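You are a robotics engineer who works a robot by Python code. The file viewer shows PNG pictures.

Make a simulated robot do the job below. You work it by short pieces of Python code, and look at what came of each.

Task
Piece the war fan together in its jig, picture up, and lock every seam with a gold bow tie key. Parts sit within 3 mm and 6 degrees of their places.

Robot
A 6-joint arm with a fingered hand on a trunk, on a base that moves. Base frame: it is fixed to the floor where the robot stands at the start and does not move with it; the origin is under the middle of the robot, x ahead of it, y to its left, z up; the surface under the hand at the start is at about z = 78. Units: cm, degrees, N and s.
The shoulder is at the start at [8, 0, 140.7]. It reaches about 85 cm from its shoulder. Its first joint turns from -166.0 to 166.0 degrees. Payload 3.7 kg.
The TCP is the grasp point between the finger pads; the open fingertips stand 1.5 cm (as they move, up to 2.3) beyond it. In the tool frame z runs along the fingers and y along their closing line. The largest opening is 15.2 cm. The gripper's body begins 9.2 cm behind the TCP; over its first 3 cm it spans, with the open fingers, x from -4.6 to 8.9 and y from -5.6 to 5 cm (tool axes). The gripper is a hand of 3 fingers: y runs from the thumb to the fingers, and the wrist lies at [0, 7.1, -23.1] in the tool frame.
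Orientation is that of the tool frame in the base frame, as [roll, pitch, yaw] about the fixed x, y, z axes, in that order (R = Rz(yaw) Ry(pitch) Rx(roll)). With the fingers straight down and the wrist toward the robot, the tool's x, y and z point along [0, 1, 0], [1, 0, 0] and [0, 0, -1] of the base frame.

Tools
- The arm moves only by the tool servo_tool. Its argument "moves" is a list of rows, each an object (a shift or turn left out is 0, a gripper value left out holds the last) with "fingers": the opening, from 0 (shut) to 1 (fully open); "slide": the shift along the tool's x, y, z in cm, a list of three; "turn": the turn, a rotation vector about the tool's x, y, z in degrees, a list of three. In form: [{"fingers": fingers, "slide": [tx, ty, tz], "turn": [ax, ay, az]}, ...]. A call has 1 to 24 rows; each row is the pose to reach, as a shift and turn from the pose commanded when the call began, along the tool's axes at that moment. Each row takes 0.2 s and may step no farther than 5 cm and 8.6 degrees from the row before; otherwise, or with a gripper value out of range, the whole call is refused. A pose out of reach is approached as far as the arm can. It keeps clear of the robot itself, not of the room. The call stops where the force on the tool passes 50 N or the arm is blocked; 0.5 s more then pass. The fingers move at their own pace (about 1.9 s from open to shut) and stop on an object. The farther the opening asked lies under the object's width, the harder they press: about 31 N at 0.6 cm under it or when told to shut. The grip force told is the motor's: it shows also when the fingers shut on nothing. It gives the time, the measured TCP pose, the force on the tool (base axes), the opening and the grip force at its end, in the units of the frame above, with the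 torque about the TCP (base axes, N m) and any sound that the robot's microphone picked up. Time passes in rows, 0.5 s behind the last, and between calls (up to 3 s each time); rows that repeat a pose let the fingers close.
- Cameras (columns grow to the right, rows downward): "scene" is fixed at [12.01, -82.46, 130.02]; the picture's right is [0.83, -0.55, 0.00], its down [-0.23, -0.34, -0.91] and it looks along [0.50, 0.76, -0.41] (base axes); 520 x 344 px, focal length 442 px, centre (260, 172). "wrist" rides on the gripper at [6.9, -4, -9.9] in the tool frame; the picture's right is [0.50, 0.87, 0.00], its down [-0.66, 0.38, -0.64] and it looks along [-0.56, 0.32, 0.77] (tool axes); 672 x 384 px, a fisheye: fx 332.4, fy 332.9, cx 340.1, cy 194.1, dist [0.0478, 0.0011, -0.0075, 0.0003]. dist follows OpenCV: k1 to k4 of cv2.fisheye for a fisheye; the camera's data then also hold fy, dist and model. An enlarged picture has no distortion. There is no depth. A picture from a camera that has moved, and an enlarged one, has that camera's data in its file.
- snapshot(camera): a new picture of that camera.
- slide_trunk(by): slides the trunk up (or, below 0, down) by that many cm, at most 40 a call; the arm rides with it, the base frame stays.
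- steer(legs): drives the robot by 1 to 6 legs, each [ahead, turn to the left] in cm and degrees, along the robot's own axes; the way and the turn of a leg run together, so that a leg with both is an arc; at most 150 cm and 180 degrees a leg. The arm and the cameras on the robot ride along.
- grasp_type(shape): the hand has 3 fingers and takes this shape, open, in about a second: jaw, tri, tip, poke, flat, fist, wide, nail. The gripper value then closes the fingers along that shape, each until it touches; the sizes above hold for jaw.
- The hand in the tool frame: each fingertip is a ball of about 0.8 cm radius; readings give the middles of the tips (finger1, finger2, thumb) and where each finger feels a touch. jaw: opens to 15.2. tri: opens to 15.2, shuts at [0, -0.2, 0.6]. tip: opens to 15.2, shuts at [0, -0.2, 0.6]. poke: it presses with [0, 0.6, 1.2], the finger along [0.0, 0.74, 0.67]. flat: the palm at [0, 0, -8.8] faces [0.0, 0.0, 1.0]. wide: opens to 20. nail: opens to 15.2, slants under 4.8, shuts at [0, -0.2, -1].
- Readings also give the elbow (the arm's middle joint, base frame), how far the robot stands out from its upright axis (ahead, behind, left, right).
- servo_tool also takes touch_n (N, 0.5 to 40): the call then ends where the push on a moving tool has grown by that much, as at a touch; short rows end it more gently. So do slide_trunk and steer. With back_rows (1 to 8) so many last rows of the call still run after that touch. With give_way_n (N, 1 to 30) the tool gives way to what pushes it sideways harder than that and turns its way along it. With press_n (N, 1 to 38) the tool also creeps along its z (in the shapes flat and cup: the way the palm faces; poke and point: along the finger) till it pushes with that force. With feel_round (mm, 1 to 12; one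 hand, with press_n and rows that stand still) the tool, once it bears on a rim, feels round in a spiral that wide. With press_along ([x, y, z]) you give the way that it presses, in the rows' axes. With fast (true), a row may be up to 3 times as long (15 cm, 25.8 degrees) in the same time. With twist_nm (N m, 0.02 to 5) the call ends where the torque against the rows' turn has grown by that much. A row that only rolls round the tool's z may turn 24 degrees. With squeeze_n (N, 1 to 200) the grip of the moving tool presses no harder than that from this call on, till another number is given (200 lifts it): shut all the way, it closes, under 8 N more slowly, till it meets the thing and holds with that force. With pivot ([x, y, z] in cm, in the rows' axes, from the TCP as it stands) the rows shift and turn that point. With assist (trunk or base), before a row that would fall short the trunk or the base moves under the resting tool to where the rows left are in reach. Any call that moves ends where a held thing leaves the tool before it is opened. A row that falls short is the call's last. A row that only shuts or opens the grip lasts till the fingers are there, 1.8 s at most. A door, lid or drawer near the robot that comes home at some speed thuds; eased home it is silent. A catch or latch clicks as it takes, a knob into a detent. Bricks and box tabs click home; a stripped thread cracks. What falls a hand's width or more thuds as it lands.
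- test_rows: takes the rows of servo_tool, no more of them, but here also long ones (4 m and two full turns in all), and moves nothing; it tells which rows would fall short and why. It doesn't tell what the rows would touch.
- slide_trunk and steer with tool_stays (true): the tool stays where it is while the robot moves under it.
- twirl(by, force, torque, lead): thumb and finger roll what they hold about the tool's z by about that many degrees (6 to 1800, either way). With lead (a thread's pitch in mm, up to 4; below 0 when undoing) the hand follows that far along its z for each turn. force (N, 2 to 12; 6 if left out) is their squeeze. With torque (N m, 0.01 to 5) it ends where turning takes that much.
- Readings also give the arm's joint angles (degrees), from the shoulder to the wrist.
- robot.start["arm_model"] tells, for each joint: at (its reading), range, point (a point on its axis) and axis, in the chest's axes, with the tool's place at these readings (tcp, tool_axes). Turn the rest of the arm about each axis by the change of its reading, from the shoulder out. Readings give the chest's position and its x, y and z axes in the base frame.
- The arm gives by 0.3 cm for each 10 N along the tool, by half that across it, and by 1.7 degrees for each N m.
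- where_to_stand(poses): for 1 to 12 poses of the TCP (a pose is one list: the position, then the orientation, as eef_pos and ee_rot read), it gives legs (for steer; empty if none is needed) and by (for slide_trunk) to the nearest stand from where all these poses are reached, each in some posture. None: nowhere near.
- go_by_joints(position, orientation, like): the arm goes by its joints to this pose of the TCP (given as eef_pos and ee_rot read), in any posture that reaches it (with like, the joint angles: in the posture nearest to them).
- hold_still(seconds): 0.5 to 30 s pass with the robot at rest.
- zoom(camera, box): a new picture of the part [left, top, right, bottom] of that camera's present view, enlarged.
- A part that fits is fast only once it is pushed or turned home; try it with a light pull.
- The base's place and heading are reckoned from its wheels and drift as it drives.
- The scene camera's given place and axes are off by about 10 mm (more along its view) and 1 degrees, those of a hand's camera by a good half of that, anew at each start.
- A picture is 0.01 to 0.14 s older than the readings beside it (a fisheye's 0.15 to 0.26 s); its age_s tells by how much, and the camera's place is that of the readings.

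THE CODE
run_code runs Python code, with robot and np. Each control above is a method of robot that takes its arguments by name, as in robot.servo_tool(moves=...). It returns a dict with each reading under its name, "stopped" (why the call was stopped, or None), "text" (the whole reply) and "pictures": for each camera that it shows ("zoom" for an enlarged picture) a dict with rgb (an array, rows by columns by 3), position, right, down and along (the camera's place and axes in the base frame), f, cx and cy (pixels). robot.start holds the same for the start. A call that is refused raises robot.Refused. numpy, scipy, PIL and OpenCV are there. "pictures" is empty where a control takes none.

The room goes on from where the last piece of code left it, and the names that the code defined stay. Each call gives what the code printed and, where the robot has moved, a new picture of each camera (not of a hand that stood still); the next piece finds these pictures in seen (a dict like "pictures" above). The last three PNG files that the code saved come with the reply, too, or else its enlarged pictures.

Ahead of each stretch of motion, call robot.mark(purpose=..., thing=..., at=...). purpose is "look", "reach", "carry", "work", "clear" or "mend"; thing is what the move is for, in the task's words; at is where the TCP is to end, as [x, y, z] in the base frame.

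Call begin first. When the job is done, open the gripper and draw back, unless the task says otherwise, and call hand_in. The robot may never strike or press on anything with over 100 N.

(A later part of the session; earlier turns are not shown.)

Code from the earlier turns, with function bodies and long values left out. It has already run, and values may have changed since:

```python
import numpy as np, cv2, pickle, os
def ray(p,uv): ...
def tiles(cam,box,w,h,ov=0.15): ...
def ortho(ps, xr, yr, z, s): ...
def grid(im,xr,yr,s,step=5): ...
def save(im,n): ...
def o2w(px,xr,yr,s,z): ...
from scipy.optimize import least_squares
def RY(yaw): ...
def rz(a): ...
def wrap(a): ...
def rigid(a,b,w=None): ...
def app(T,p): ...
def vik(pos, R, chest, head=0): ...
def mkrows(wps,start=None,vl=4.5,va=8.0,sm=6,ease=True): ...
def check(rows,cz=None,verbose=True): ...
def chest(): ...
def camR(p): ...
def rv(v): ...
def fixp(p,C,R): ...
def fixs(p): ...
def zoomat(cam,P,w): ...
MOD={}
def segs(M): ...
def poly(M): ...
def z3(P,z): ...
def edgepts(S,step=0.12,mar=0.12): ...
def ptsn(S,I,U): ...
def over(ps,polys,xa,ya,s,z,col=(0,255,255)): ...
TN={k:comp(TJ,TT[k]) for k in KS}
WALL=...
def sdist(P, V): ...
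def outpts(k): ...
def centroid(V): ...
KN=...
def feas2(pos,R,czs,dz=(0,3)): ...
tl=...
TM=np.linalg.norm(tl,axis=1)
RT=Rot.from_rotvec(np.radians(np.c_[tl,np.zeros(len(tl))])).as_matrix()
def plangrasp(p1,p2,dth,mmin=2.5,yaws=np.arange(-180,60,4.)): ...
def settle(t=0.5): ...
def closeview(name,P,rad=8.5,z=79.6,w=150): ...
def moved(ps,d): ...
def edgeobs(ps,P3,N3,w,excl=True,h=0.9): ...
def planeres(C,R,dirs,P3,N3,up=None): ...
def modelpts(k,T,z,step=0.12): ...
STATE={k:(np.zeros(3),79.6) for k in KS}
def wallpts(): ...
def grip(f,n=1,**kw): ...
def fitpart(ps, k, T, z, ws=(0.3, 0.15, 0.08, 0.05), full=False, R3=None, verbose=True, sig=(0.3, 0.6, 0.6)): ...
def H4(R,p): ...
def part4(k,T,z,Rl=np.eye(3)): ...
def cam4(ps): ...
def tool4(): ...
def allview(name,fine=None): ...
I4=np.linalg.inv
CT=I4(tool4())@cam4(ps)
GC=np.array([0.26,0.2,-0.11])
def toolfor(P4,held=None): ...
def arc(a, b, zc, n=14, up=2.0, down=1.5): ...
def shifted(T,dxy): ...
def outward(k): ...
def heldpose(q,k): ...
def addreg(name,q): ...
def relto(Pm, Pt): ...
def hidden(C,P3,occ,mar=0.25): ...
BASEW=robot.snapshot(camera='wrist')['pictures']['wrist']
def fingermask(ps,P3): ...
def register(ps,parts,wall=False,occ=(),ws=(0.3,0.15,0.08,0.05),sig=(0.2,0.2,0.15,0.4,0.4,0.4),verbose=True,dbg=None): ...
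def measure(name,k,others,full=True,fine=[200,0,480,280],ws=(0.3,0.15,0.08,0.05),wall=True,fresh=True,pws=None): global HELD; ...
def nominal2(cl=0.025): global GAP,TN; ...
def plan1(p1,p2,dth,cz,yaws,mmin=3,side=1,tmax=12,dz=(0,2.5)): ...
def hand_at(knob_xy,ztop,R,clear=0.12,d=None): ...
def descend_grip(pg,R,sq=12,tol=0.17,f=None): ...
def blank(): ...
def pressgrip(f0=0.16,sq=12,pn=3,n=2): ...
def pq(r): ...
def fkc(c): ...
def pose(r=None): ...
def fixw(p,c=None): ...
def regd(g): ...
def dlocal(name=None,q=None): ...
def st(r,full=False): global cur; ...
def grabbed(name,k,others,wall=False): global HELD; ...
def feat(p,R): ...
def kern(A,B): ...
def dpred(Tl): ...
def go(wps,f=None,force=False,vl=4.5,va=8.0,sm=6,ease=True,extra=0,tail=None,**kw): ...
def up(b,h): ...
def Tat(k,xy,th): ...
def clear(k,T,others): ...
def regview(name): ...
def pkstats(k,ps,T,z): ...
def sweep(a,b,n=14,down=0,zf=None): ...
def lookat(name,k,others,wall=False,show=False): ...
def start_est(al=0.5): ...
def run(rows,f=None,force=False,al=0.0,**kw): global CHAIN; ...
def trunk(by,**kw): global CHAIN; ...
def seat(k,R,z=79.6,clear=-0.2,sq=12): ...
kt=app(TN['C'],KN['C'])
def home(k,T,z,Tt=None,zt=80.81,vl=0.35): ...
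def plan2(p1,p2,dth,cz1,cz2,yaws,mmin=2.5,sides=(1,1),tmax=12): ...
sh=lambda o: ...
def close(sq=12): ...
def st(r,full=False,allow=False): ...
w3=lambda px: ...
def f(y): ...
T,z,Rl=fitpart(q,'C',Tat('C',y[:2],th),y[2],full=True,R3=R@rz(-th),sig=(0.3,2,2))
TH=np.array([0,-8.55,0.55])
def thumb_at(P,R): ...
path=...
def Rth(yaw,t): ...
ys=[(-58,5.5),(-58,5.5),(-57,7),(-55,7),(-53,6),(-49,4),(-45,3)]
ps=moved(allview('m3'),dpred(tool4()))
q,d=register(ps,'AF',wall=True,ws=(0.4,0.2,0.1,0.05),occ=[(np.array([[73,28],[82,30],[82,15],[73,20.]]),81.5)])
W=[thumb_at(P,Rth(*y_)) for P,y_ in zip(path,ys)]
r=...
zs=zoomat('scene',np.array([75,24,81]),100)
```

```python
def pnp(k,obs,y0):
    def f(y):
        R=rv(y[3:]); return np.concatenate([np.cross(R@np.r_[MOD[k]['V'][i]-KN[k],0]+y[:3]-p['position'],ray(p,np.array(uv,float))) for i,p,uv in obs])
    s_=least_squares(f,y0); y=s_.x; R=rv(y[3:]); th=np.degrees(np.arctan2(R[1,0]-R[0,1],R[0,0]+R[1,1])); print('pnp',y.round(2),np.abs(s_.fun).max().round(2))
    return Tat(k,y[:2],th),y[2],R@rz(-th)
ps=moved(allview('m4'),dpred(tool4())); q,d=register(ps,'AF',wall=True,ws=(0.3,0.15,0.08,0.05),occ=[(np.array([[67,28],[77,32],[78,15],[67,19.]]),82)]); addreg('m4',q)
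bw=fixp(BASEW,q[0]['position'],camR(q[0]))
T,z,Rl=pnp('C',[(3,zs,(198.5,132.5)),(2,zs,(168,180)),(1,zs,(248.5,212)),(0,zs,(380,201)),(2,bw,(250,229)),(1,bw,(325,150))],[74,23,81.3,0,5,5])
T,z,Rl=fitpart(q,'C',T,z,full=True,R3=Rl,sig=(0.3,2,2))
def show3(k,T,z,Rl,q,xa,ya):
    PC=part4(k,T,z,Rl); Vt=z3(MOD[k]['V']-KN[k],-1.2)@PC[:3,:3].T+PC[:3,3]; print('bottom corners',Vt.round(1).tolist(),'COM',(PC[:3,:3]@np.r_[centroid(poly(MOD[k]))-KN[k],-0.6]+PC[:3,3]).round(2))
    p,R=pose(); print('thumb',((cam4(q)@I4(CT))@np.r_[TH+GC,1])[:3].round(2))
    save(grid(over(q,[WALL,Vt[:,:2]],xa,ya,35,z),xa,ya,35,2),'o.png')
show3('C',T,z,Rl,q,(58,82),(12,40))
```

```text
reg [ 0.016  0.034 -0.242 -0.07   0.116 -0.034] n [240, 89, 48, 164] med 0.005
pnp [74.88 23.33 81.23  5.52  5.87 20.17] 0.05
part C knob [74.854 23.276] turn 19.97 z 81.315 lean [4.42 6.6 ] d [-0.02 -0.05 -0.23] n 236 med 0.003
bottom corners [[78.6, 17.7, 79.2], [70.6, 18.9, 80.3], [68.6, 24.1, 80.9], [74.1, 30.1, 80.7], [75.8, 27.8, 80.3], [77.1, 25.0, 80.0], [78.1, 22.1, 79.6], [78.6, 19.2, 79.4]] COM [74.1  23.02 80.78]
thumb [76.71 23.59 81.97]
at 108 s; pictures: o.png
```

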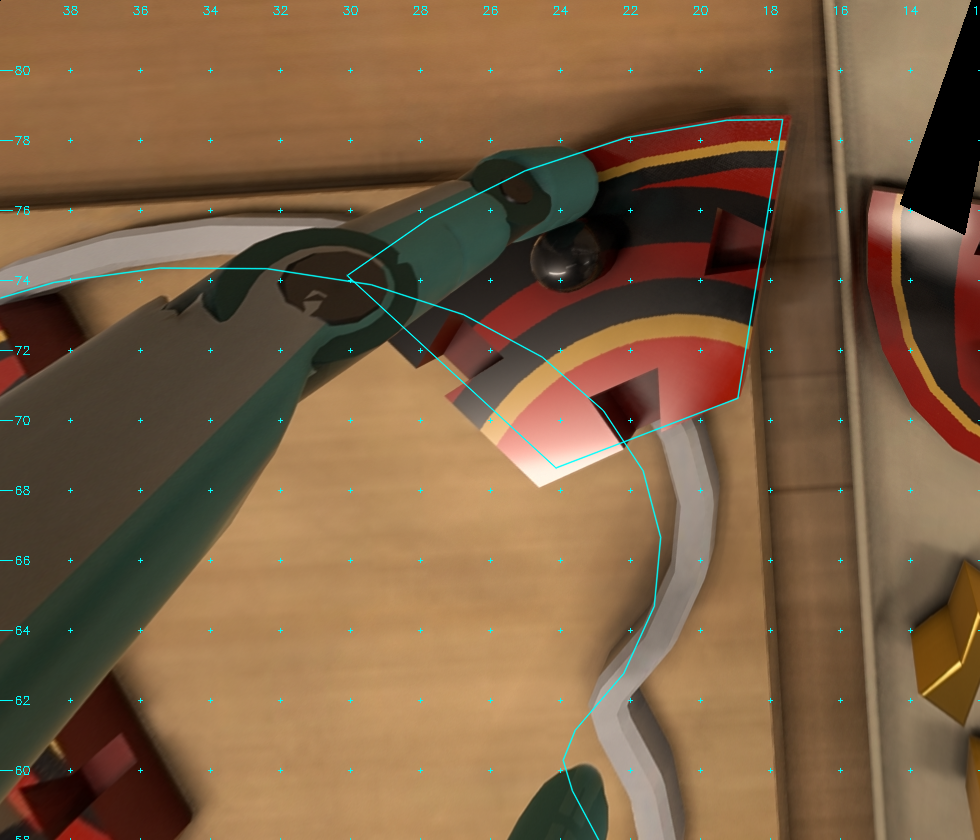

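```python
PC=part4('C',T,z,Rl); PCn=part4('C',TN['C'],80.8); dl=dlocal(); print(dl.round(2))
sel=TM<=6.01; ys=np.arange(-70,-10,1.); G=np.array([RY(y) for y in ys])[:,None]@RT[sel][None]
G=rz(-T[2])@G
for cz in (106,109,112,115):
    m1,s1=feas2(PC[:3,3]+1.5*PC[:3,2]-dl[:3],PC[:3,:3]@G,[cz],(0,2)); m2,s2=feas2(PCn[:3,3]+[0,0,1.5],PCn[:3,:3]@G,[cz],(0,1))
    m=np.where((s1[0]>0)&(s2[0]>0),np.minimum(m1[0],m2[0]),-99)
    print(cz,[(t,float(ys[(mm:=np.where(np.abs(TM[sel]-t)<.1,m,-99)).max(1).argmax()]),tl[sel][mm.max(0).argmax()].round(1).tolist(),round(float(mm.max()),1)) for t in (0,2,4,6)])
blank()
```

```text
[ 0.06  0.24 -0.36  0.07  0.01 -0.07]
106 [(0, -34.0, [0.0, 0.0], -2.1), (2, -31.0, [1.4, 1.4], 0.7), (4, -29.0, [2.0, 3.5], 3.5), (6, -26.0, [4.2, 4.2], 6.6)]
109 [(0, -34.0, [0.0, 0.0], -2.3), (2, -32.0, [1.0, 1.7], 0.5), (4, -29.0, [2.8, 2.8], 3.6), (6, -26.0, [4.2, 4.2], 6.1)]
112 [(0, -35.0, [0.0, 0.0], -3.0), (2, -32.0, [1.4, 1.4], -0.3), (4, -30.0, [2.8, 2.8], 2.8), (6, -27.0, [4.2, 4.2], 5.3)]
115 [(0, -36.0, [0.0, 0.0], -4.5), (2, -34.0, [1.4, 1.4], -1.3), (4, -31.0, [2.8, 2.8], 1.3), (6, -29.0, [4.2, 4.2], 4.3)]
at 108 s; pictures: o.png
```

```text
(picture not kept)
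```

```python
Gc=RY(-30.5)@rv([3.2,3.2,0]); R1=Rl@Gc
def hand_on(P4,R,clear=-0.2,d=None):
    Rr=P4[:3,:3].T@R
    low=max((Rr@np.array([1.75*np.cos(a),1.75*np.sin(a),0.62]))[2]*-1 for a in np.radians([30,150,270]))+0.98
    c=Rr@np.array([0,0,0.7]); pm=P4[:3,:3]@np.r_[-c[:2],low+clear]+P4[:3,3]-R@GC
    Cm=H4(R,pm)@CT; d=dpred(H4(R,pm)) if d is None else d
    return pm-d[:3]-np.cross(np.radians(d[3:]),pm-Cm[:3,3])
pg=hand_on(PC,R1); n_=PC[:3,2]; p,R=pose()
robot.mark(purpose='mend',thing='top part of the war fan',at=pg.round(1).tolist())
rows=mkrows([(p+[0.4,0,1.0],R),(p+[0.8,0.2,2.8],R),(pg+3.2*n_,R1)],(p,R),vl=1.2,va=4); rows+=[rows[-1]]*3
run(rows,f=[1.0]*2+[0.18]*(len(rows)-2)); print(cur['fingertips'])
ps=moved(allview('m5',[200,0,480,280]),dpred(tool4())); q,d=register(ps,'AF',wall=True,occ=[(app(T,MOD['C']['V']),82)]); addreg('m5',q)
T,z,Rl=fitpart(q,'C',T,z,full=True,R3=Rl); PC=part4('C',T,z,Rl); blank()
```

```text
rows 14 margin 2.9 Dmax 59.8 elbow z 98 jump 6 q_end [-14.  69.   0.  33.  34. -74. 136.]
t 111.5 pos [75.23 22.88 86.12] rot [-176.8    4.6  -30.5] F [0.16, -0.12, 0.01] w 2.86 gf 0.0 cz 115.05 
  err [ 0.03 -0.08  0.  ] [-0.4  0.1  0.1] | chain [ 0.22 -0.02  0.3 ] [-0.3 -0.1  0.2] [-14.4, 69.9, 0.0, 32.2, 33.2, -73.7, 135.5]
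[[1.54, 0.97, 0.48], [-1.53, 0.88, 0.44], [-0.04, -2.07, 0.5]]
reg [-0.025  0.037 -0.106 -0.042  0.086 -0.05 ] n [148, 0, 26, 201] med 0.004
part C knob [74.864 23.294] turn 20.16 z 81.344 lean [3.86 6.84] d [0.01 0.02 0.2 ] n 227 med 0.003
at 111 s; pictures: scene, wrist, o.png
```

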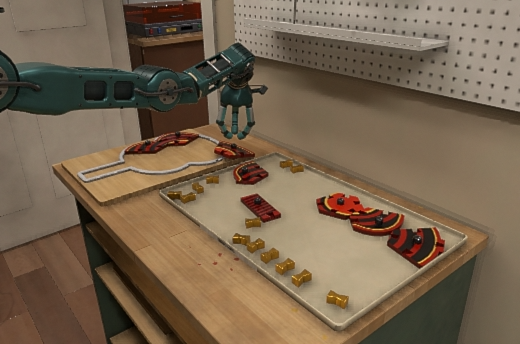

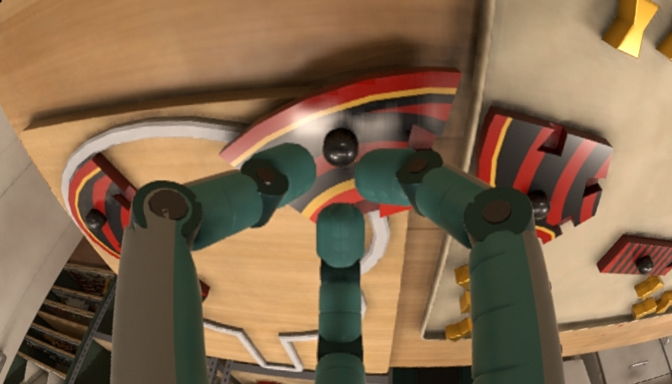

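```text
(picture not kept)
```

```python
pg=hand_on(PC,R1,clear=-0.2,d=dlocal())
r=go([(pg+0.7*n_,R1)],tail=((pg,R1),0.3),vl=1.2); print(r['fingertips'],r.get('touch'),r['wrist_force'])
close()
ps=moved(allview('m6',[200,0,480,280]),dlocal()); q,d=register(ps,'AF',wall=True,occ=[(app(T,MOD['C']['V']),82)]); addreg('m6',q)
T,z,Rl=fitpart(q,'C',T,z,full=True,R3=Rl,sig=(0.3,2,2)); HELD=I4(cam4(q))@part4('C',T,z,Rl); print('knob in tool',((CT@HELD)[:3,3]-GC).round(2)); STATE['C']=(T,79.0); blank()
```

```text
rows 5 margin 2.2 Dmax 60.0 elbow z 105 jump 1 q_end [-15.  67.   0.  31.  34. -70. 134.]
t 112.7 pos [74.88 23.3  83.17] rot [-176.2    5.   -30.5] F [-0.3, -1.3, 2.1] w 2.75 gf 0.0 cz 115.06 
  err [0.01 0.1  0.11] [0.3 0.2 0. ] | chain [0.23 0.07 0.41] [-0.   0.1  0.2] [-14.6, 67.7, 0.0, 30.5, 34.5, -70.2, 133.5]
[[1.91, 1.05, 0.59], [-1.89, 1.14, 0.63], [0.02, -2.24, 0.61]] [None, [-1.48, 1.37, 1.56], None] [-0.3, -1.3, 2.1]
t 114.6 pos [74.82 23.29 83.06] rot [-176.3    5.1  -30.5] F [0.32, -0.13, 1.43] w 1.45 gf 12.3 cz 115.06 
[[1.4, 0.85, 0.54], [-1.13, 0.77, 0.53], [-0.01, -1.33, 0.48]] [[0.91, 0.57, 0.78], [-0.69, 0.35, 0.68], [0.12, -0.76, 0.83]]
reg [ 0.014  0.045  0.018 -0.017 -0.091  0.056] n [175, 2, 35, 197] med 0.004
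part C knob [74.905 23.32 ] turn 20.32 z 81.323 lean [3.78 7.07] d [0.04 0.03 0.15] n 258 med 0.002
knob in tool [0.07 0.11 1.55]
at 115 s; pictures: scene, wrist, o.png
```

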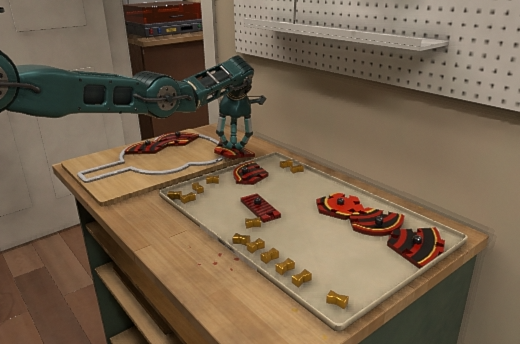

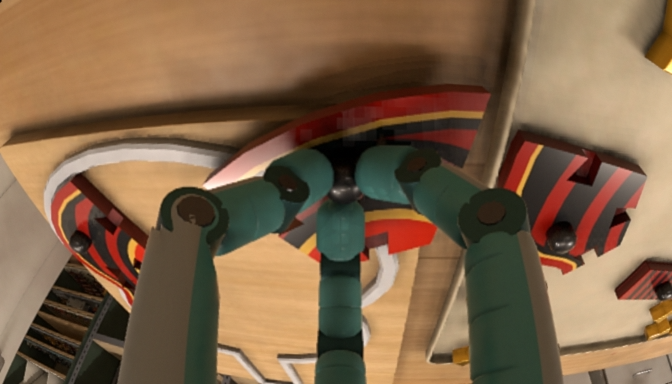

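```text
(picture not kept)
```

```python
T1=Tat('C',kt+[-1.1,-1.3],TN['C'][2]); print(clear('C',T1,'FG'))
robot.mark(purpose='mend',thing='top part of the war fan',at=toolfor(part4('C',TN['C'],80.8))[0].round(1).tolist())
w=[toolfor(part4('C',T,z+0.6,Rl)),toolfor(part4('C',Tat('C',(73.2,25.5),14),82.35,rv([1.5,3,0]))),toolfor(part4('C',Tat('C',(70.6,31),3),82.3)),toolfor(part4('C',T1,82.1))]
r=go(w,vl=1.3,va=3,tail=(toolfor(part4('C',T1,81.0)),0.4),extra=1); print(r.get('touch'))
q,T,z,Rl=measure('c6','C','FG',ws=(0.4,0.2,0.1,0.05)); print(clear('C',T,'FG'))
for k in 'GF': fitpart(q,k,*STATE[k])
save(over(q,[app(T,poly(MOD['C']))]+[app(STATE[k][0],poly(MOD[k])) for k in 'FG'],(52,77),(24,51),36,80.8),'o.png')
```

```text
{'wall': 0.59, 'F': 5.43, 'G': 0.8}
rows 15 margin 2.5 Dmax 59.8 elbow z 98 jump 10 q_end [-31.  56.   0.  55.   5. -67. 169.]
t 118.0 pos [70.23 33.41 82.67] rot [-175.8   -3.   -49.8] F [-0.6, -0.3, 3.8] w 1.46 gf 4.9 cz 115.06 
  err [-0.04 -0.01  0.09] [ 0.  -0.2 -0. ] | chain [0.1  0.03 0.39] [-0.   0.   0.2] [-30.9, 56.1, 0.0, 55.0, 4.7, -67.1, 169.4]
[[0.9, 0.56, 0.8], [-0.65, 0.39, 0.81], [-0.04, -0.87, 0.95]]
reg [ 0.112  0.065 -0.123 -0.022 -0.04   0.057] n [65, 63, 87, 253] med 0.004
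part C knob [70.51  33.392] turn -0.73 z 80.853 lean [ 0.04 -0.22] d [ 0.01  0.02 -1.79] n 251 med 0.002
  off target [-1.001 -1.24 ] -1.77
{'wall': 0.69, 'F': 5.38, 'G': 0.73}
part G knob [66.849 44.46 ] turn 160.39 z 80.800 lean [-0.  0.] d [-0.02  0.01  0.38] n 219 med 0.012
part F knob [56.032 42.941] turn 80.28 z 80.800 lean [ 0. -0.] d [-0.03 -0.01  0.12] n 144 med 0.006
at 118 s; pictures: scene, wrist, o.png
```

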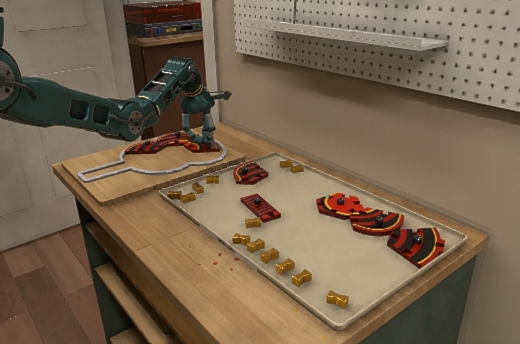

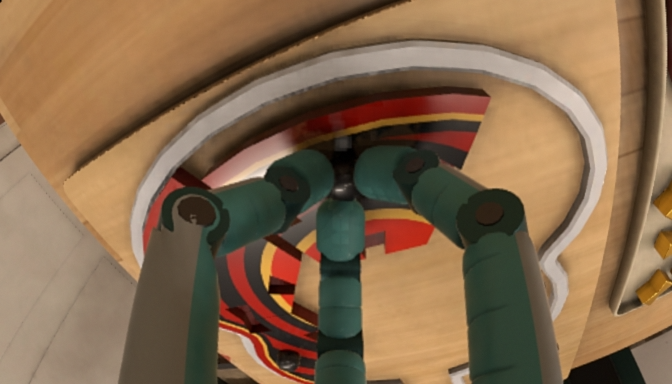

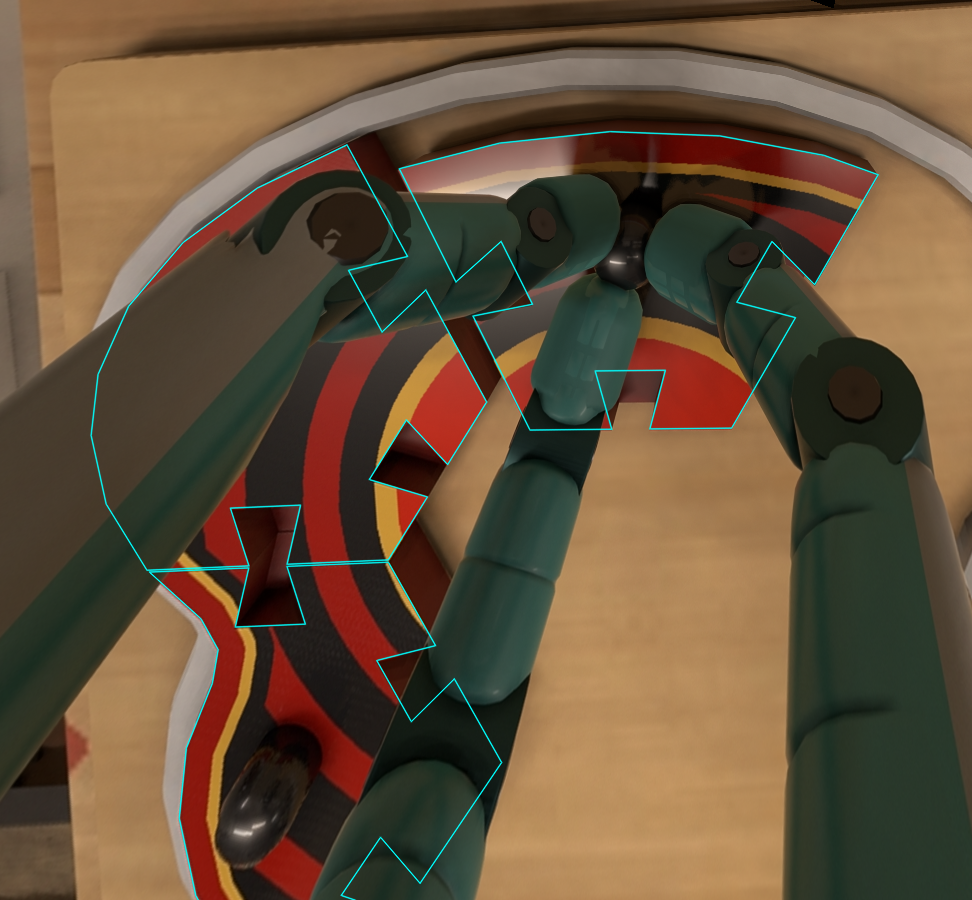

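```python
home('C',T,z,zt=z)
q,T,z,Rl=measure('c7','C','FG',full=False) if False else measure('c7','C','FG'); print(clear('C',T,'FG'),cur.get('touch')); blank()
```

```text
rows 7 margin 2.8 Dmax 58.3 elbow z 99 jump 2 q_end [-31.  60.   0.  46.   6. -62. 167.]
t 119.5 pos [71.25 34.53 82.56] rot [-175.6   -2.8  -48.4] F [-0.7, -2.1, 3.6] w 1.33 gf 4.8 cz 114.92 
  err [ 0.02 -0.11 -0.11] [ 0.3 -0.  -0.3] | chain [ 0.11 -0.08  0.28] [ 0.2 -0.  -0.2] [-31.0, 59.9, 0.0, 46.6, 6.1, -62.5, 167.6]
reg [0.072 0.029 0.016 0.043 0.062 0.082] n [89, 76, 101, 275] med 0.005
part C knob [71.499 34.481] turn 0.07 z 80.841 lean [ 0.26 -0.12] d [-0.01 -0.03 -0.67] n 249 med 0.002
  off target [-0.013 -0.152] -0.98
{'wall': -0.02, 'F': 5.47, 'G': 0.25} [[0.89, 0.59, 0.87], [-0.73, 0.38, 0.87], [-0.03, -0.81, 0.95]]
at 120 s; pictures: scene, wrist, o.png
```

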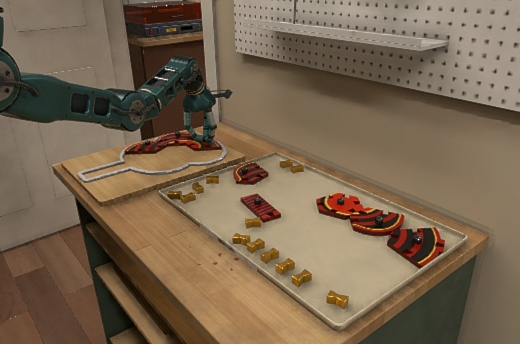

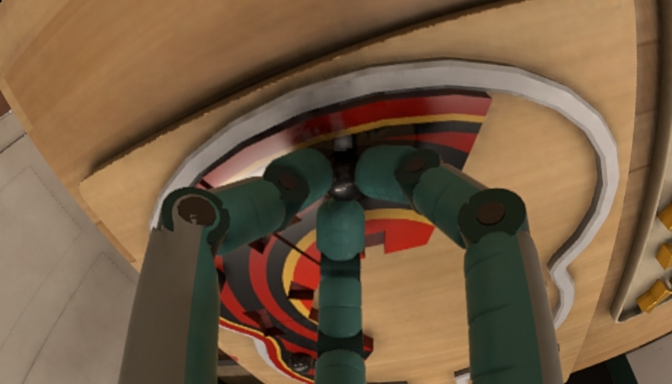

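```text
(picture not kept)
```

```python
home('C',T,z,Tt=Tat('C',kt+[0.03,0.06],TN['C'][2]+0.4),zt=z+0.02,vl=0.12)
q,T,z,Rl=measure('c8','C','FG'); print(clear('C',T,'FG'),cur.get('touch')); blank()
```

```text
rows 3 margin 5.2 Dmax 58.4 elbow z 101 jump 1 q_end [-31.  60.   0.  46.   7. -62. 166.]
t 120.3 pos [71.25 34.84 82.58] rot [-175.8   -3.1  -46.6] F [-1.9, -2.8, 3.7] w 1.32 gf 4.3 cz 114.93 
  err [-0.05  0.1   0.  ] [-0.3 -0.1  0.4] | chain [0.07 0.02 0.28] [-0.1 -0.1  0.2] [-31.1, 60.6, 0.0, 45.1, 7.2, -62.0, 165.6]
reg [ 0.125 -0.121 -0.007  0.014  0.11  -0.39 ] n [68, 68, 98, 269] med 0.005
part C knob [71.551 34.686] turn 1.13 z 80.844 lean [ 0.19 -0.12] d [-0.02 -0.01 -0.27] n 238 med 0.002
  off target [0.039 0.053] 0.08
{'wall': -0.02, 'F': 5.41, 'G': 0.16} [[0.87, 0.59, 0.95], [-0.66, 0.4, 0.81], [-0.03, -0.65, 0.85]]
at 120 s; pictures: scene, wrist, o.png
```

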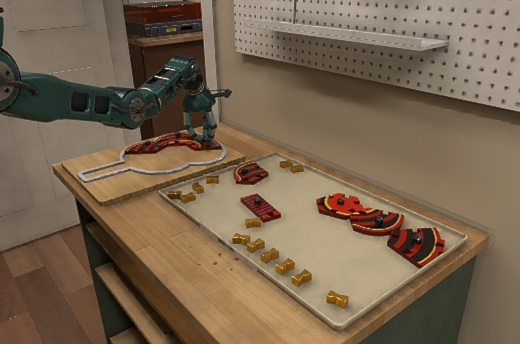

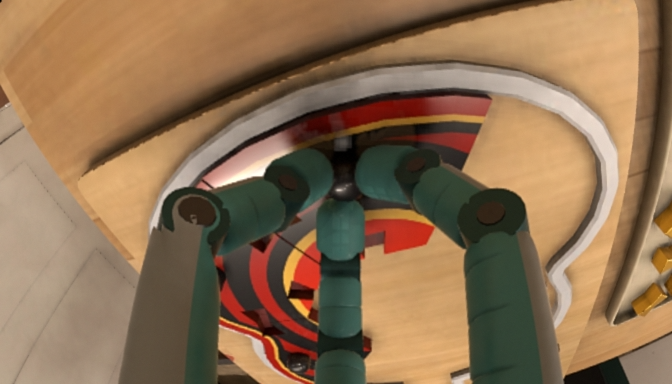

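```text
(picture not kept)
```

```python
STATE['C']=(T,80.8)
def release(thing,f=0.32,h=3.0):
    p,R=pose(); robot.mark(purpose='clear',thing=thing,at=(p+[0,0,h]).round(1).tolist())
    r=grip(f); print(r['fingertips'],r.get('touch'))
    if r['grip_force']>1 or r['gripper_width']<f*15.2-0.8: r=grip(f); print(r['fingertips'],r.get('touch'))
    assert r['grip_force']<1
release('top part of the war fan')
ps=moved(allview('c9',[200,0,480,280]),dlocal()); q,d=register(ps,'FG',wall=True); addreg('c9',q)
for k in 'CG': STATE[k]=(fitpart(q,k,*STATE[k])[0],80.8) if k=='C' else STATE[k]
sc2=[fixs(p) for p in tiles('scene',[300,180,470,290],87,58)]
xa,ya,s=(68,90),(-47,-10),45
save(grid(ortho(sc2,xa,ya,79.6,s),xa,ya,s,5),'o.png')
```

```text
t 122.8 pos [71.31 34.84 82.61] rot [-175.8   -3.   -46.6] F [-0.15, -0.41, 0.58] w 4.96 gf 0.0 cz 114.91 
[[2.9, 1.74, 0.55], [-2.75, 1.68, 0.62], [-0.02, -3.14, 0.65]] [None, [-2.41, 1.99, 1.63], None]
reg [-0.036  0.068 -0.038 -0.04  -0.032  0.396] n [103, 102, 87, 256] med 0.006
part C knob [71.525 34.711] turn 1.27 z 80.800 lean [-0.  0.] d [-0.03  0.02  0.14] n 231 med 0.005
at 123 s; pictures: scene, wrist, o.png
```

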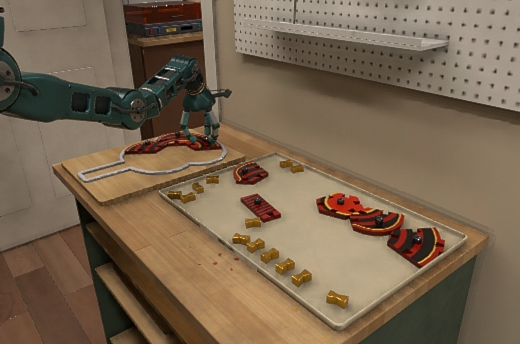

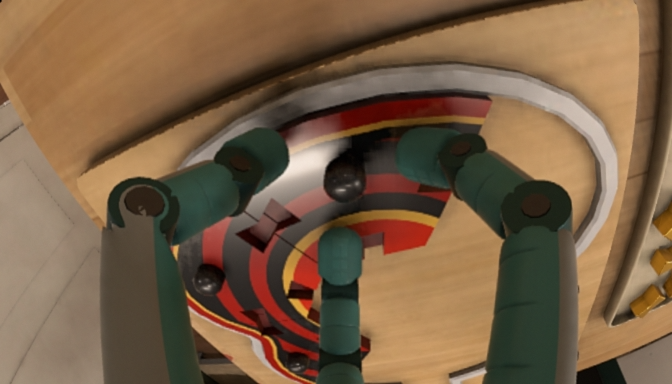

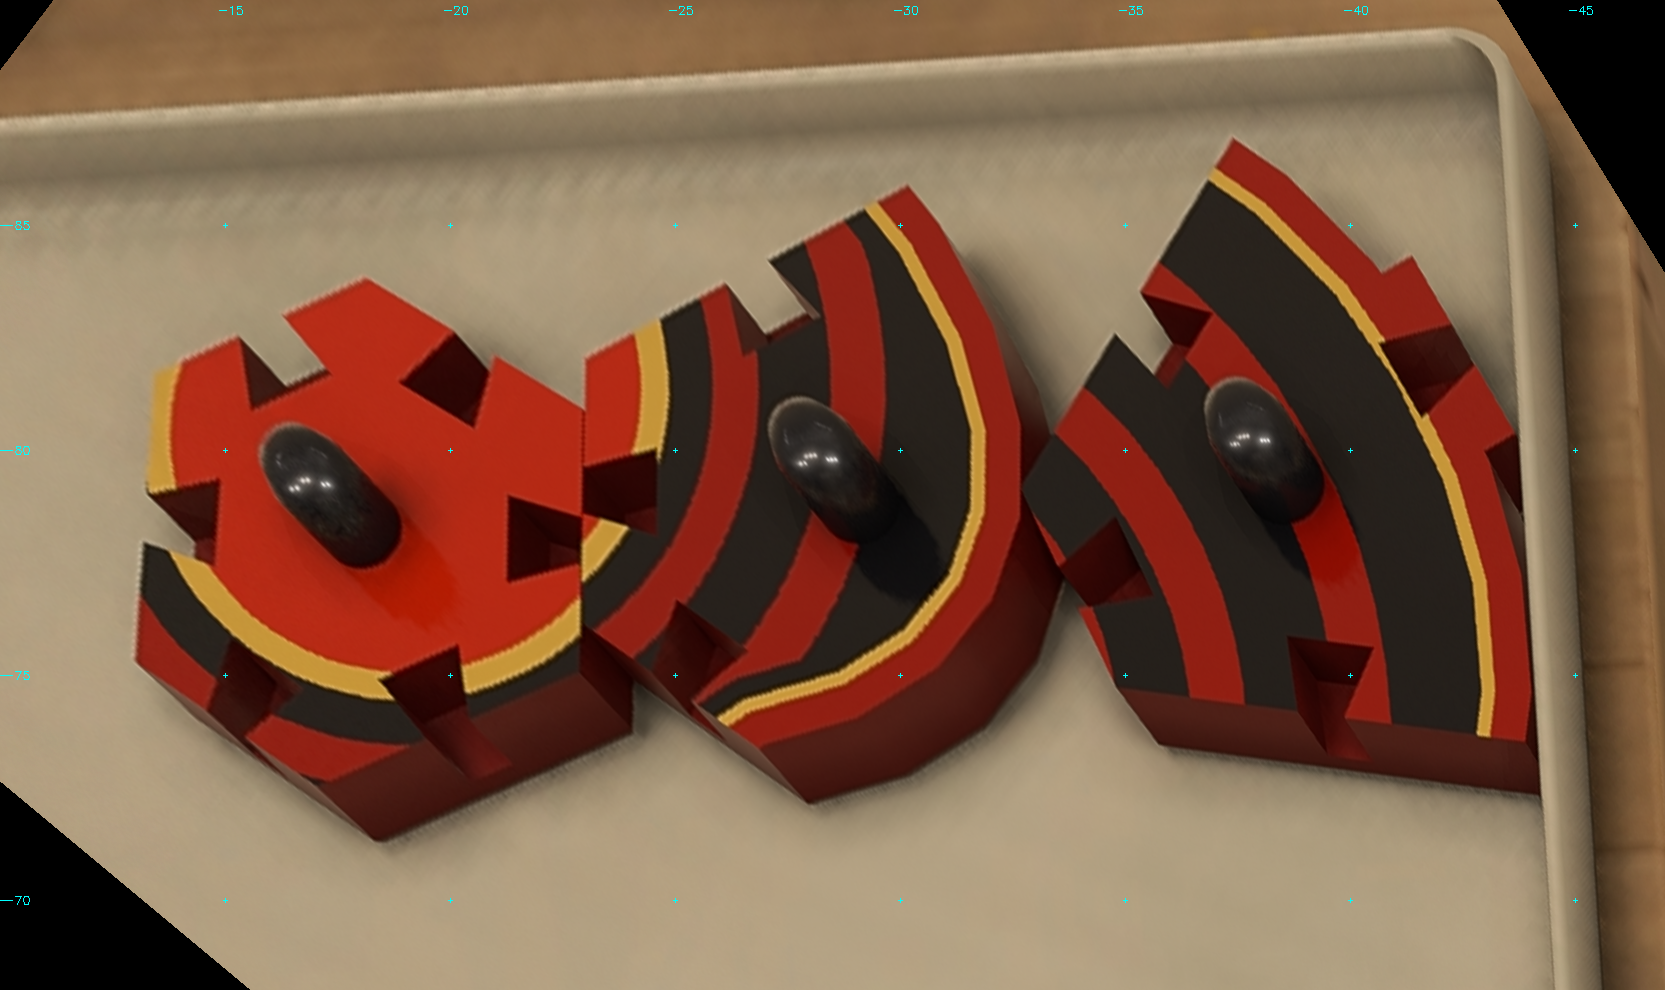

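```python
a4=lambda px:o2w(px,(68,90),(-47,-10),45,0)[:2]
for k,idx,pp in (('B',[0,1,5,4],[(155,374),(365,278),(135,661),(325,783)]),('D',[3,2,1,0],[(907,185),(586,359),(583,622),(765,745)]),('E',[3,2,1,0],[(1232,138),(1023,484),(1118,688),(1526,742)])):
    T=rigid(MOD[k]['V'][idx],[a4(p) for p in pp]); STATE[k]=(T,79.6); print(k,app(T,KN[k]).round(2),T[2].round(1))
kd=app(STATE['D'][0],KN['D']); TH=np.array([0,-7.8,0.55]); Rd=RY(-99)
W=[thumb_at([kd[0]+2.7,kd[1],80.8],Rd),thumb_at([kd[0]+1.85-9,kd[1],80.8],RY(-100))]
robot.mark(purpose='reach',thing='upper right part of the war fan',at=W[0][0].round(1).tolist())
a=up(pose(),3.2); rows=mkrows([a]+sweep(a,up(W[0],3.5)),pose()); rows+=[rows[-1]]*2
run(rows,f=[0.32]*2+[0.9]*(len(rows)-2))
ps=moved(allview('d3'),dpred(tool4())); q,d=register(ps,'BDEH',ws=(0.4,0.2,0.1,0.05)); addreg('d3',q)
save(over(q,[app(STATE[k][0],poly(MOD[k])) for k in 'BDE'],(68,90),(-47,-10),30,79.6),'o.png')
```

```text
B [ 78.31 -18.08] 17.1
D [ 78.84 -29.16] -12.8
E [ 79.31 -38.53] -3.5
rows 19 margin 6.0 Dmax 59.1 elbow z 102 jump 4 q_end [ 27.  66.   0.  41.  12. -68. 162.]
t 126.6 pos [ 73.85 -27.62  84.47] rot [-180.    -0.2  -99. ] F [-0.07, 0.16, 0.21] w 13.59 gf 0.1 cz 114.9 
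  err [-0.3  -0.05 -0.46] [-0.2 -0.   0. ] | chain [ 0.05 -0.02 -0.12] [-0.2 -0.   0.2] [27.0, 64.4, 0.0, 42.4, 12.2, -68.6, 161.4]
reg [ 0.119 -0.14  -0.017  0.137 -0.088 -0.014] n [142, 172, 186, 72] med 0.006
at 127 s; pictures: scene, wrist, o.png
```

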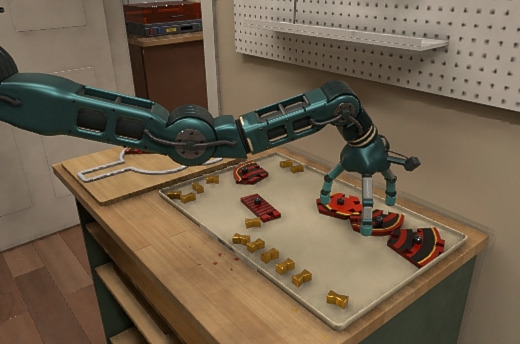

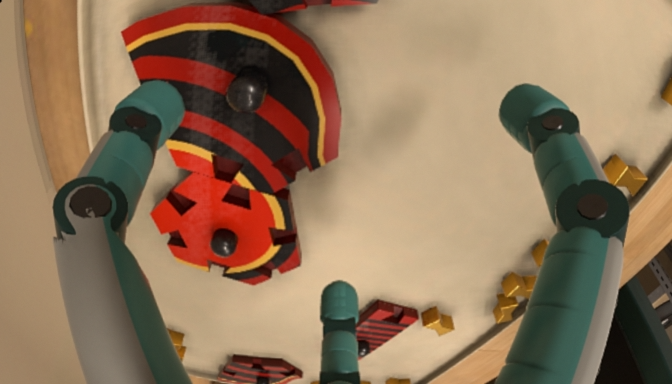

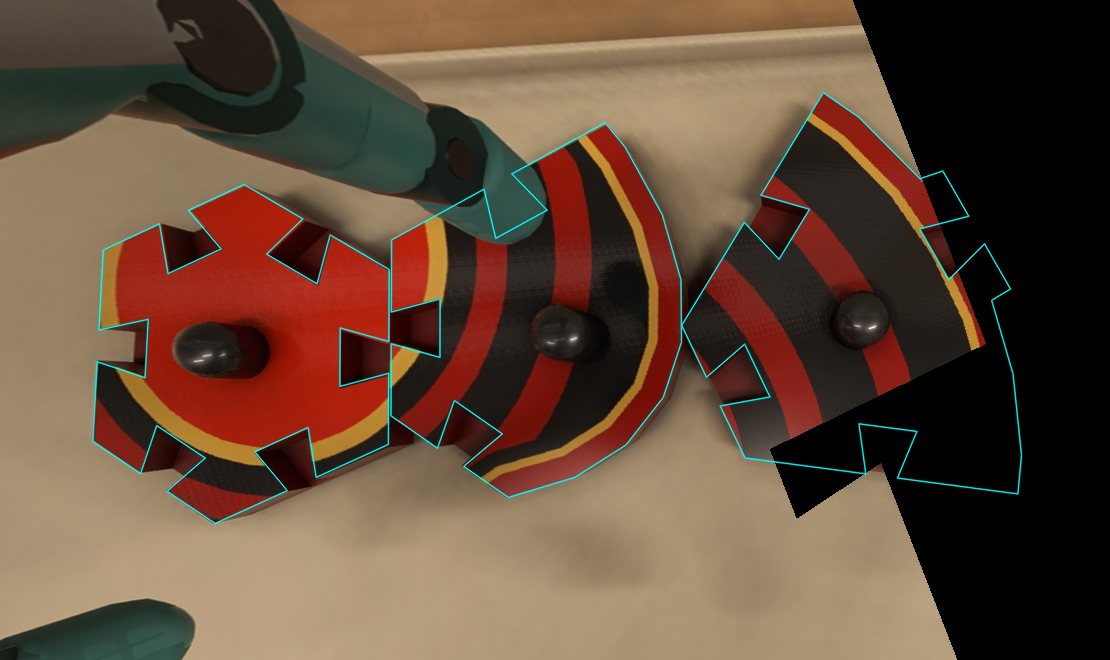

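```python
W=[thumb_at([kd[0]+2.7,kd[1],80.85],Rd),thumb_at([kd[0]+1.85-7,kd[1],80.85],RY(-100))]
robot.mark(purpose='work',thing='upper right part of the war fan',at=W[1][0].round(1).tolist())
rows=mkrows([up(W[0],0.7)],pose(),vl=1.4)+mkrows([W[0]],up(W[0],0.7),0.4,ease=False)+mkrows([W[1]],W[0],0.8); rows+=[rows[-1]]
r=run(rows,al=0.5); print(r.get('touch'))
ps=moved(allview('d4'),dlocal()); save(grid(ortho(ps,(60,90),(-47,-10),79.6,30),(60,90),(-47,-10),30),'o.png')
```

```text
rows 17 margin 4.8 Dmax 59.5 elbow z 94 jump 5 q_end [ 31.  47.   0.  74.  13. -83. 162.]
t 130.2 pos [ 66.42 -27.31  81.66] rot [ 1.8e+02 -1.0e-01 -1.0e+02] F [-0.2, 0.4, 0.1] w 13.59 gf 0.1 cz 114.91 
  err [0.1  0.1  0.18] [-0.1  0.   0. ] | chain [0.12 0.06 0.12] [-0.2  0.   0.1] [30.3, 47.2, 0.0, 73.7, 12.9, -82.9, 162.5]
None
at 130 s; pictures: scene, wrist, o.png
```

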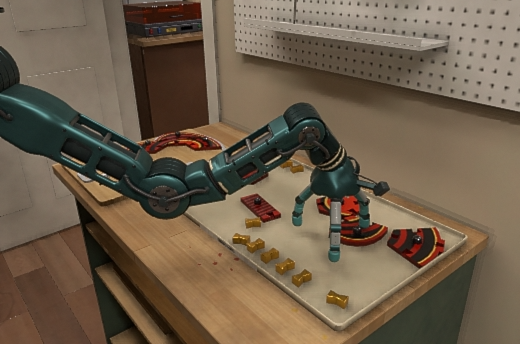

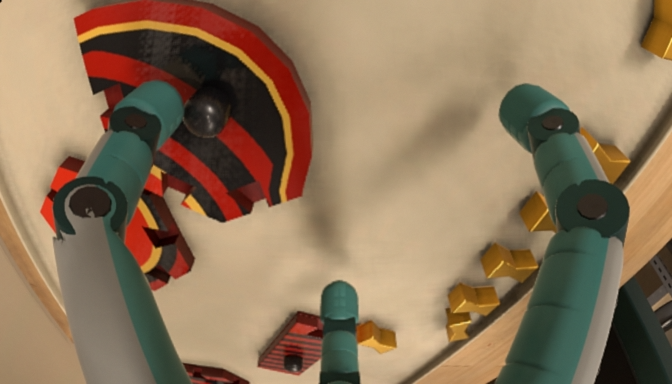

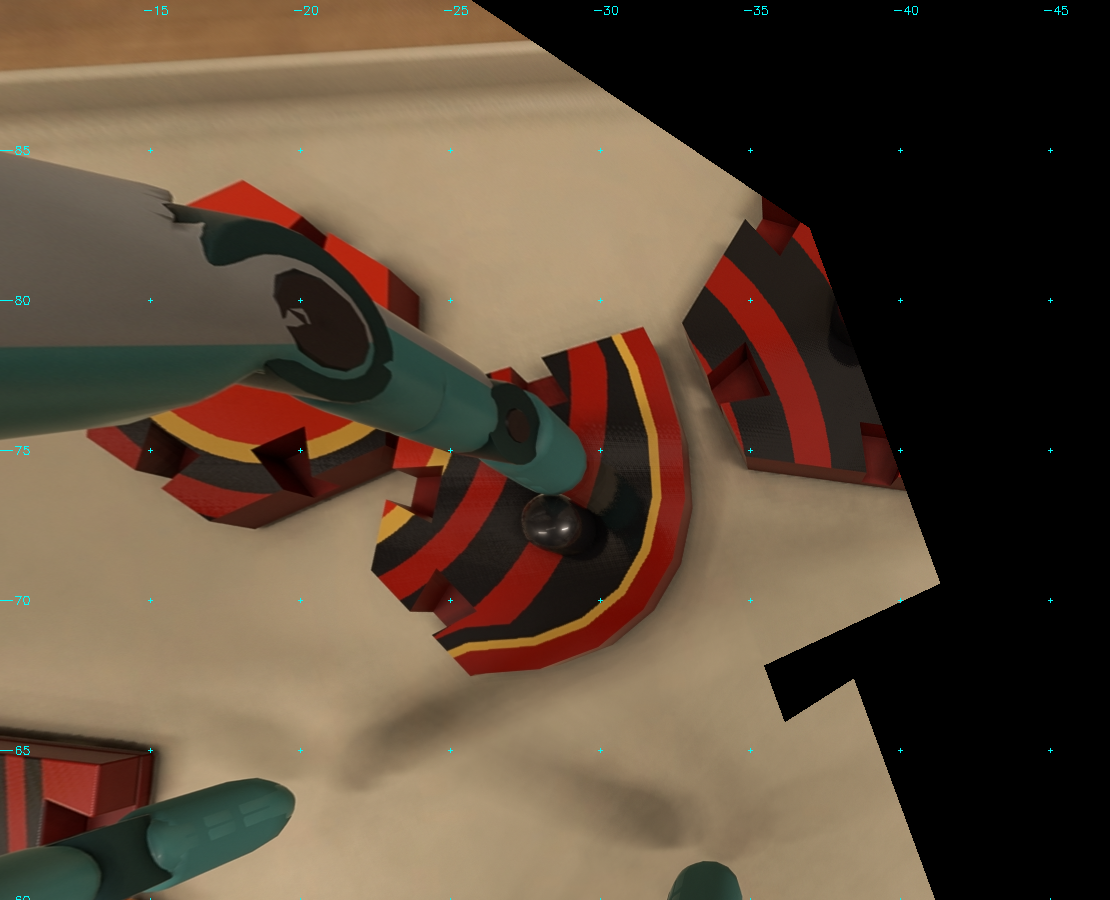

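```python
a5=lambda px:o2w(px,(60,90),(-47,-10),30,0)[:2]
T=rigid(MOD['D']['V'][[3,1,0]],[a5(p) for p in [(643,327),(372,570),(470,675)]]); STATE['D']=(T,79.6)
q,d=register(ps,'BEH'); addreg('d4',q); T=fitpart(q,'D',T,79.6)[0]; STATE['D']=(T,79.6)
def vplan(k,Tt,zt=82.3,czs=(109,112,115,118,121,127,133,139),ys=np.arange(-130,40,2.),sides=(1,1)):
    T,z=STATE[k]; R1=np.array([RY(y) for y in ys]); p1=np.r_[app(T,KN[k]),z+1.5]; p2=np.r_[app(Tt,KN[k]),zt]; dth=wrap(Tt[2]-T[2])
    p1=p1-dpred(H4(RY(-90+np.degrees(np.arctan2(p1[1],p1[0]-15))+30),p1))[:3]
    for cz1 in czs:
        row=[]
        for cz2 in czs:
            m1,s1=feas2(p1,R1,[cz1],(0,3)); m2,s2=feas2(p2,rz(dth)@R1,[cz2],(0,2))
            m=np.where((s1[0]==sides[0])&(s2[0]==sides[1]),np.minimum(m1[0],m2[0]),-99); i=m.argmax()
            if m[i]>0: row.append((cz2,int(ys[i]),round(float(m[i]),1)))
        if row: print(k,cz1,row)
vplan('D',TN['D']); blank()
```

```text
reg [ 0.009  0.037 -0.024 -0.074  0.185  0.047] n [23, 150, 68] med 0.004
part D knob [ 72.301 -28.967] turn -25.01 z 79.600 lean [ 0. -0.] d [-0.05  0.01 -0.2 ] n 280 med 0.007
D 109 [(109, -68, 1.8), (112, -72, 4.2), (115, -80, 6.9), (118, -88, 10.1), (121, -90, 11.2), (127, -92, 11.8), (133, -94, 12.4)]
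D 112 [(109, -70, 1.5), (112, -76, 3.9), (115, -82, 6.7), (118, -90, 9.6), (121, -92, 10.1), (127, -94, 10.3), (133, -94, 10.8)]
D 115 [(109, -74, 1.0), (112, -80, 3.4), (115, -88, 6.1), (118, -92, 7.9), (121, -94, 8.0), (127, -94, 8.4), (133, -96, 8.9)]
D 118 [(109, -80, 0.3), (112, -86, 2.8), (115, -94, 5.3), (118, -94, 5.3), (121, -96, 5.8), (127, -96, 5.8), (133, -98, 6.3)]
D 121 [(112, -96, 2.0), (115, -98, 2.5), (118, -98, 2.5), (121, -98, 2.5), (127, -100, 2.9), (133, -100, 2.9)]
at 130 s; pictures: o.png
```

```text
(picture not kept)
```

```python
def minclear(k,T,others):
    S=segs(dict(V=MOD[k]['V'],pk={})); P=app(T,ptsn(S,*edgepts(S,0.3,0.0))[0]); V=app(T,MOD[k]['V']); c=[-sdist(P,WALL).max(),sdist(WALL,V).min()]
    for j in others: Vj=app(STATE[j][0],MOD[j]['V']); c+=[sdist(P,Vj).min(),sdist(Vj,V).min()]
    return min(c)
from scipy.optimize import minimize
def wayout(k,others,steps=(0.4,0.8,1.2,1.8)):
    kt=app(TN[k],KN[k]); out=[]
    for s in steps:
        best=None
        for a0 in np.radians([0,60,120,180,240,300]):
            f=lambda y:-minclear(k,Tat(k,kt+s*np.array([np.cos(y[0]),np.sin(y[0])]),TN[k][2]+y[1]*5),others)
            r=minimize(f,[a0,0.01],method='Nelder-Mead',options=dict(xatol=0.01,fatol=0.003,initial_simplex=[[a0,0],[a0+.4,0],[a0,0.4]]))
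            if best is None or r.fun<best.fun: best=r
        y=best.x; out.append((s*np.array([np.cos(y[0]),np.sin(y[0])]),y[1]*5)); print(s,out[-1][0].round(2),round(y[1]*5,1),'clear %.2f'%-best.fun)
    return out
WO_=wayout('D','CGF')
R1=RY(-86); pg=hand_at(app(T,KN['D']),79.6,R1,clear=-0.2)
robot.mark(purpose='reach',thing='upper right part of the war fan',at=pg.round(1).tolist())
p,R=pose(); rows=mkrows([(p+[0.4,0,0.8],R),(p+[0.8,0,2.8],R),up((pg,R1),3.2)],(p,R),vl=1.2,va=4); rows+=[rows[-1]]*2
run(rows,f=[0.9]*2+[0.2]*(len(rows)-2),al=0.5); print(cur['fingertips'])
q=lookat('d5','D','BEH'); blank()
```

```text
0.4 [-0.27  0.3 ] 0.3 clear 0.08
0.8 [-0.6   0.53] 0.4 clear 0.04
1.2 [-0.94  0.75] 0.3 clear -0.00
1.8 [-1.43  1.09] 0.3 clear -0.07
rows 10 margin 8.3 Dmax 58.8 elbow z 95 jump 7 q_end [ 30.  64.   0.  43.  22. -73. 146.]
t 132.7 pos [ 72.67 -28.58  84.18] rot [ 1.80e+02 -1.00e-01 -8.59e+01] F [-0.06, -0.13, -0.27] w 3.57 gf 7.4 cz 114.9 
  err [ 0.24 -0.08 -0.09] [-0.1 -0.   0.1] | chain [ 0.3  -0.03 -0.03] [-0.2  0.   0.2] [29.8, 64.7, 0.0, 41.1, 22.0, -72.2, 145.7]
[[1.68, 0.86, 0.42], [-1.54, 0.92, 0.36], [-0.04, -2.5, 0.55]]
reg [-0.051 -0.063  0.049  0.013 -0.055 -0.163] n [52, 184, 10, 215] med 0.009
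at 133 s; pictures: scene, wrist, o.png
```

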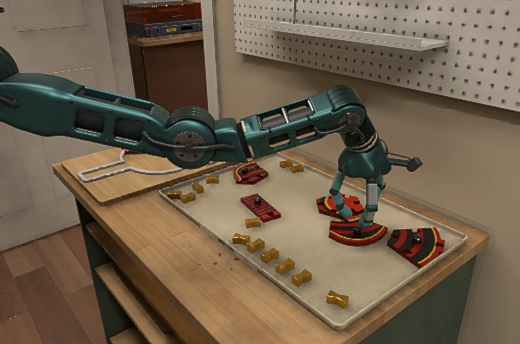

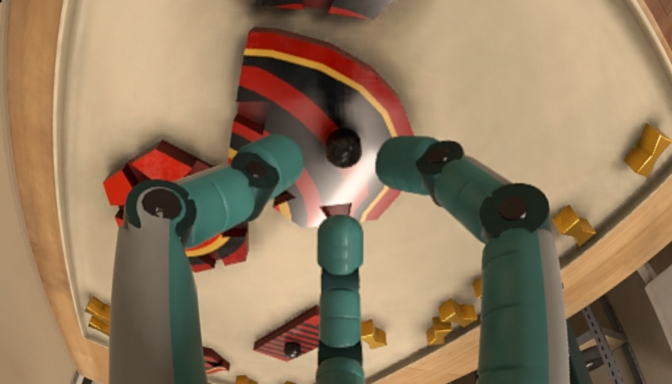

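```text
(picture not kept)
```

```python
r=seat('D',R1,clear=-0.25); close(); q,T,z=grabbed('d6','D','BEH'); blank()
```

```text
rows 5 margin 5.8 Dmax 59.3 elbow z 102 jump 1 q_end [ 30.  63.   0.  39.  23. -68. 144.]
t 134.1 pos [ 72.59 -28.31  81.16] rot [ 1.8e+02 -1.0e-01 -8.6e+01] F [0.2, 0.3, 1.7] w 2.88 gf 0.1 cz 114.91 
  err [0.15 0.16 0.19] [-0.1  0.   0. ] | chain [0.3  0.14 0.18] [-0.2  0.   0.1] [29.6, 63.0, 0.0, 38.2, 22.5, -67.9, 144.1]
[[2.03, 1.16, 0.56], [-2.02, 1.17, 0.56], [-0.06, -2.28, 0.62]] [[1.85, 1.29, 1.59], [-1.89, 1.17, 1.57], None] [0.2, 0.3, 1.7]
t 135.6 pos [ 72.65 -28.34  81.19] rot [-1.799e+02 -1.000e-01 -8.600e+01] F [-0.52, -0.31, 2.22] w 1.29 gf 12.2 cz 114.9 
[[1.29, 0.8, 0.6], [-1.24, 0.67, 0.63], [0.0, -1.27, 0.62]] [[0.94, 0.5, 0.71], [-0.88, 0.38, 0.63], [-0.06, -0.84, 0.52]]
reg [-0.024 -0.034 -0.09  -0.018  0.152  0.1  ] n [32, 175, 43] med 0.004
part D knob [ 72.352 -28.924] turn -24.79 z 79.600 lean [0. 0.] d [0.05 0.04 0.22] n 230 med 0.005
knob in tool [0.05 0.1  1.46]
at 136 s; pictures: scene, wrist, o.png
```

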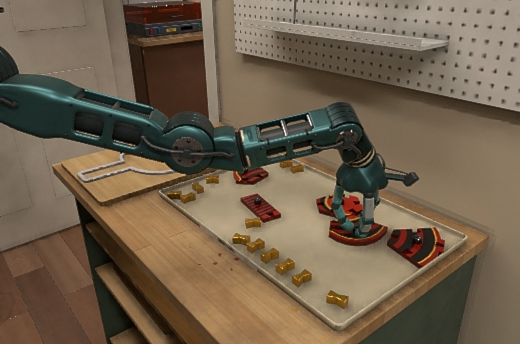

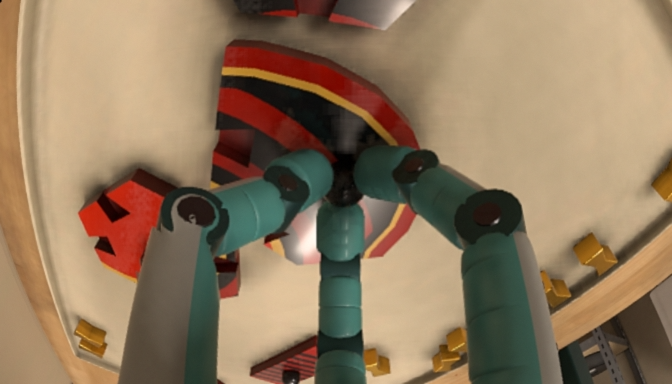

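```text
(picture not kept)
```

```python
STATE['D']=(T,79.0); kt=app(TN['D'],KN['D']); T1=Tat('D',kt+[-0.2,0.22],TN['D'][2]+0.3)
robot.mark(purpose='carry',thing='upper right part of the war fan',at=toolfor(part4('D',TN['D'],80.8))[0].round(1).tolist())
b=toolfor(part4('D',Tat('D',kt+[-0.2,0.22],TN['D'][2]+0.9),82.45))
r=go(arc(pose(),up(b,0.8),85.8,up=2.5,down=0.3),tail=(b,0.4),extra=1,al=0.5); print(r.get('touch'))
q,T,z,Rl=measure('d7','D','CFG',ws=(0.4,0.2,0.1,0.05)); print(clear('D',T,'C'),minclear('D',T,'C'))
for k in 'CGF': fitpart(q,k,*STATE[k])
blank()
```

```text
rows 18 margin 7.6 Dmax 58.9 elbow z 95 jump 5 q_end [-23.  48.   0.  77.  17. -89. 158.]
t 136.8 pos [ 74.51 -22.43  85.85] rot [-1.798e+02 -1.000e-01 -8.100e+01] F [-0.4, -0.3, -1.0] w 0.29 gf 0.0 cz 115.0 stopped in row 4: the held thing left the tool; the commanded pose is now the measured one
Traceback (most recent call last):
  File "code93", line 5, in <module>
    r=go(arc(pose(),up(b,0.8),85.8,up=2.5,down=0.3),tail=(b,0.4),extra=1,al=0.5); print(r.get('touch'))
  File "code58", line 23, in go
    return run(rows+[rows[-1]]*extra,f,force,**kw)
  File "code67", line 19, in run
    st(r); p,R=pose(); e=lambda s:((p-s[0]).round(2),np.degrees(Rot.from_matrix(R@s[1].T).as_rotvec()).round(1))
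    ~~^^^
  File "code74", line 6, in st
    if r['stopped'] and not (allow or ALLOW): blank(); raise RuntimeError('stopped: '+r['stopped'])
                                                       ^^^^^^^^^^^^^^^^^^^^^^^^^^^^^^^^^^^^^^^^^^^^
RuntimeError: stopped: stopped in row 4: the held thing left the tool; the commanded pose is now the measured one
at 137 s; pictures: scene, wrist, o.png
```

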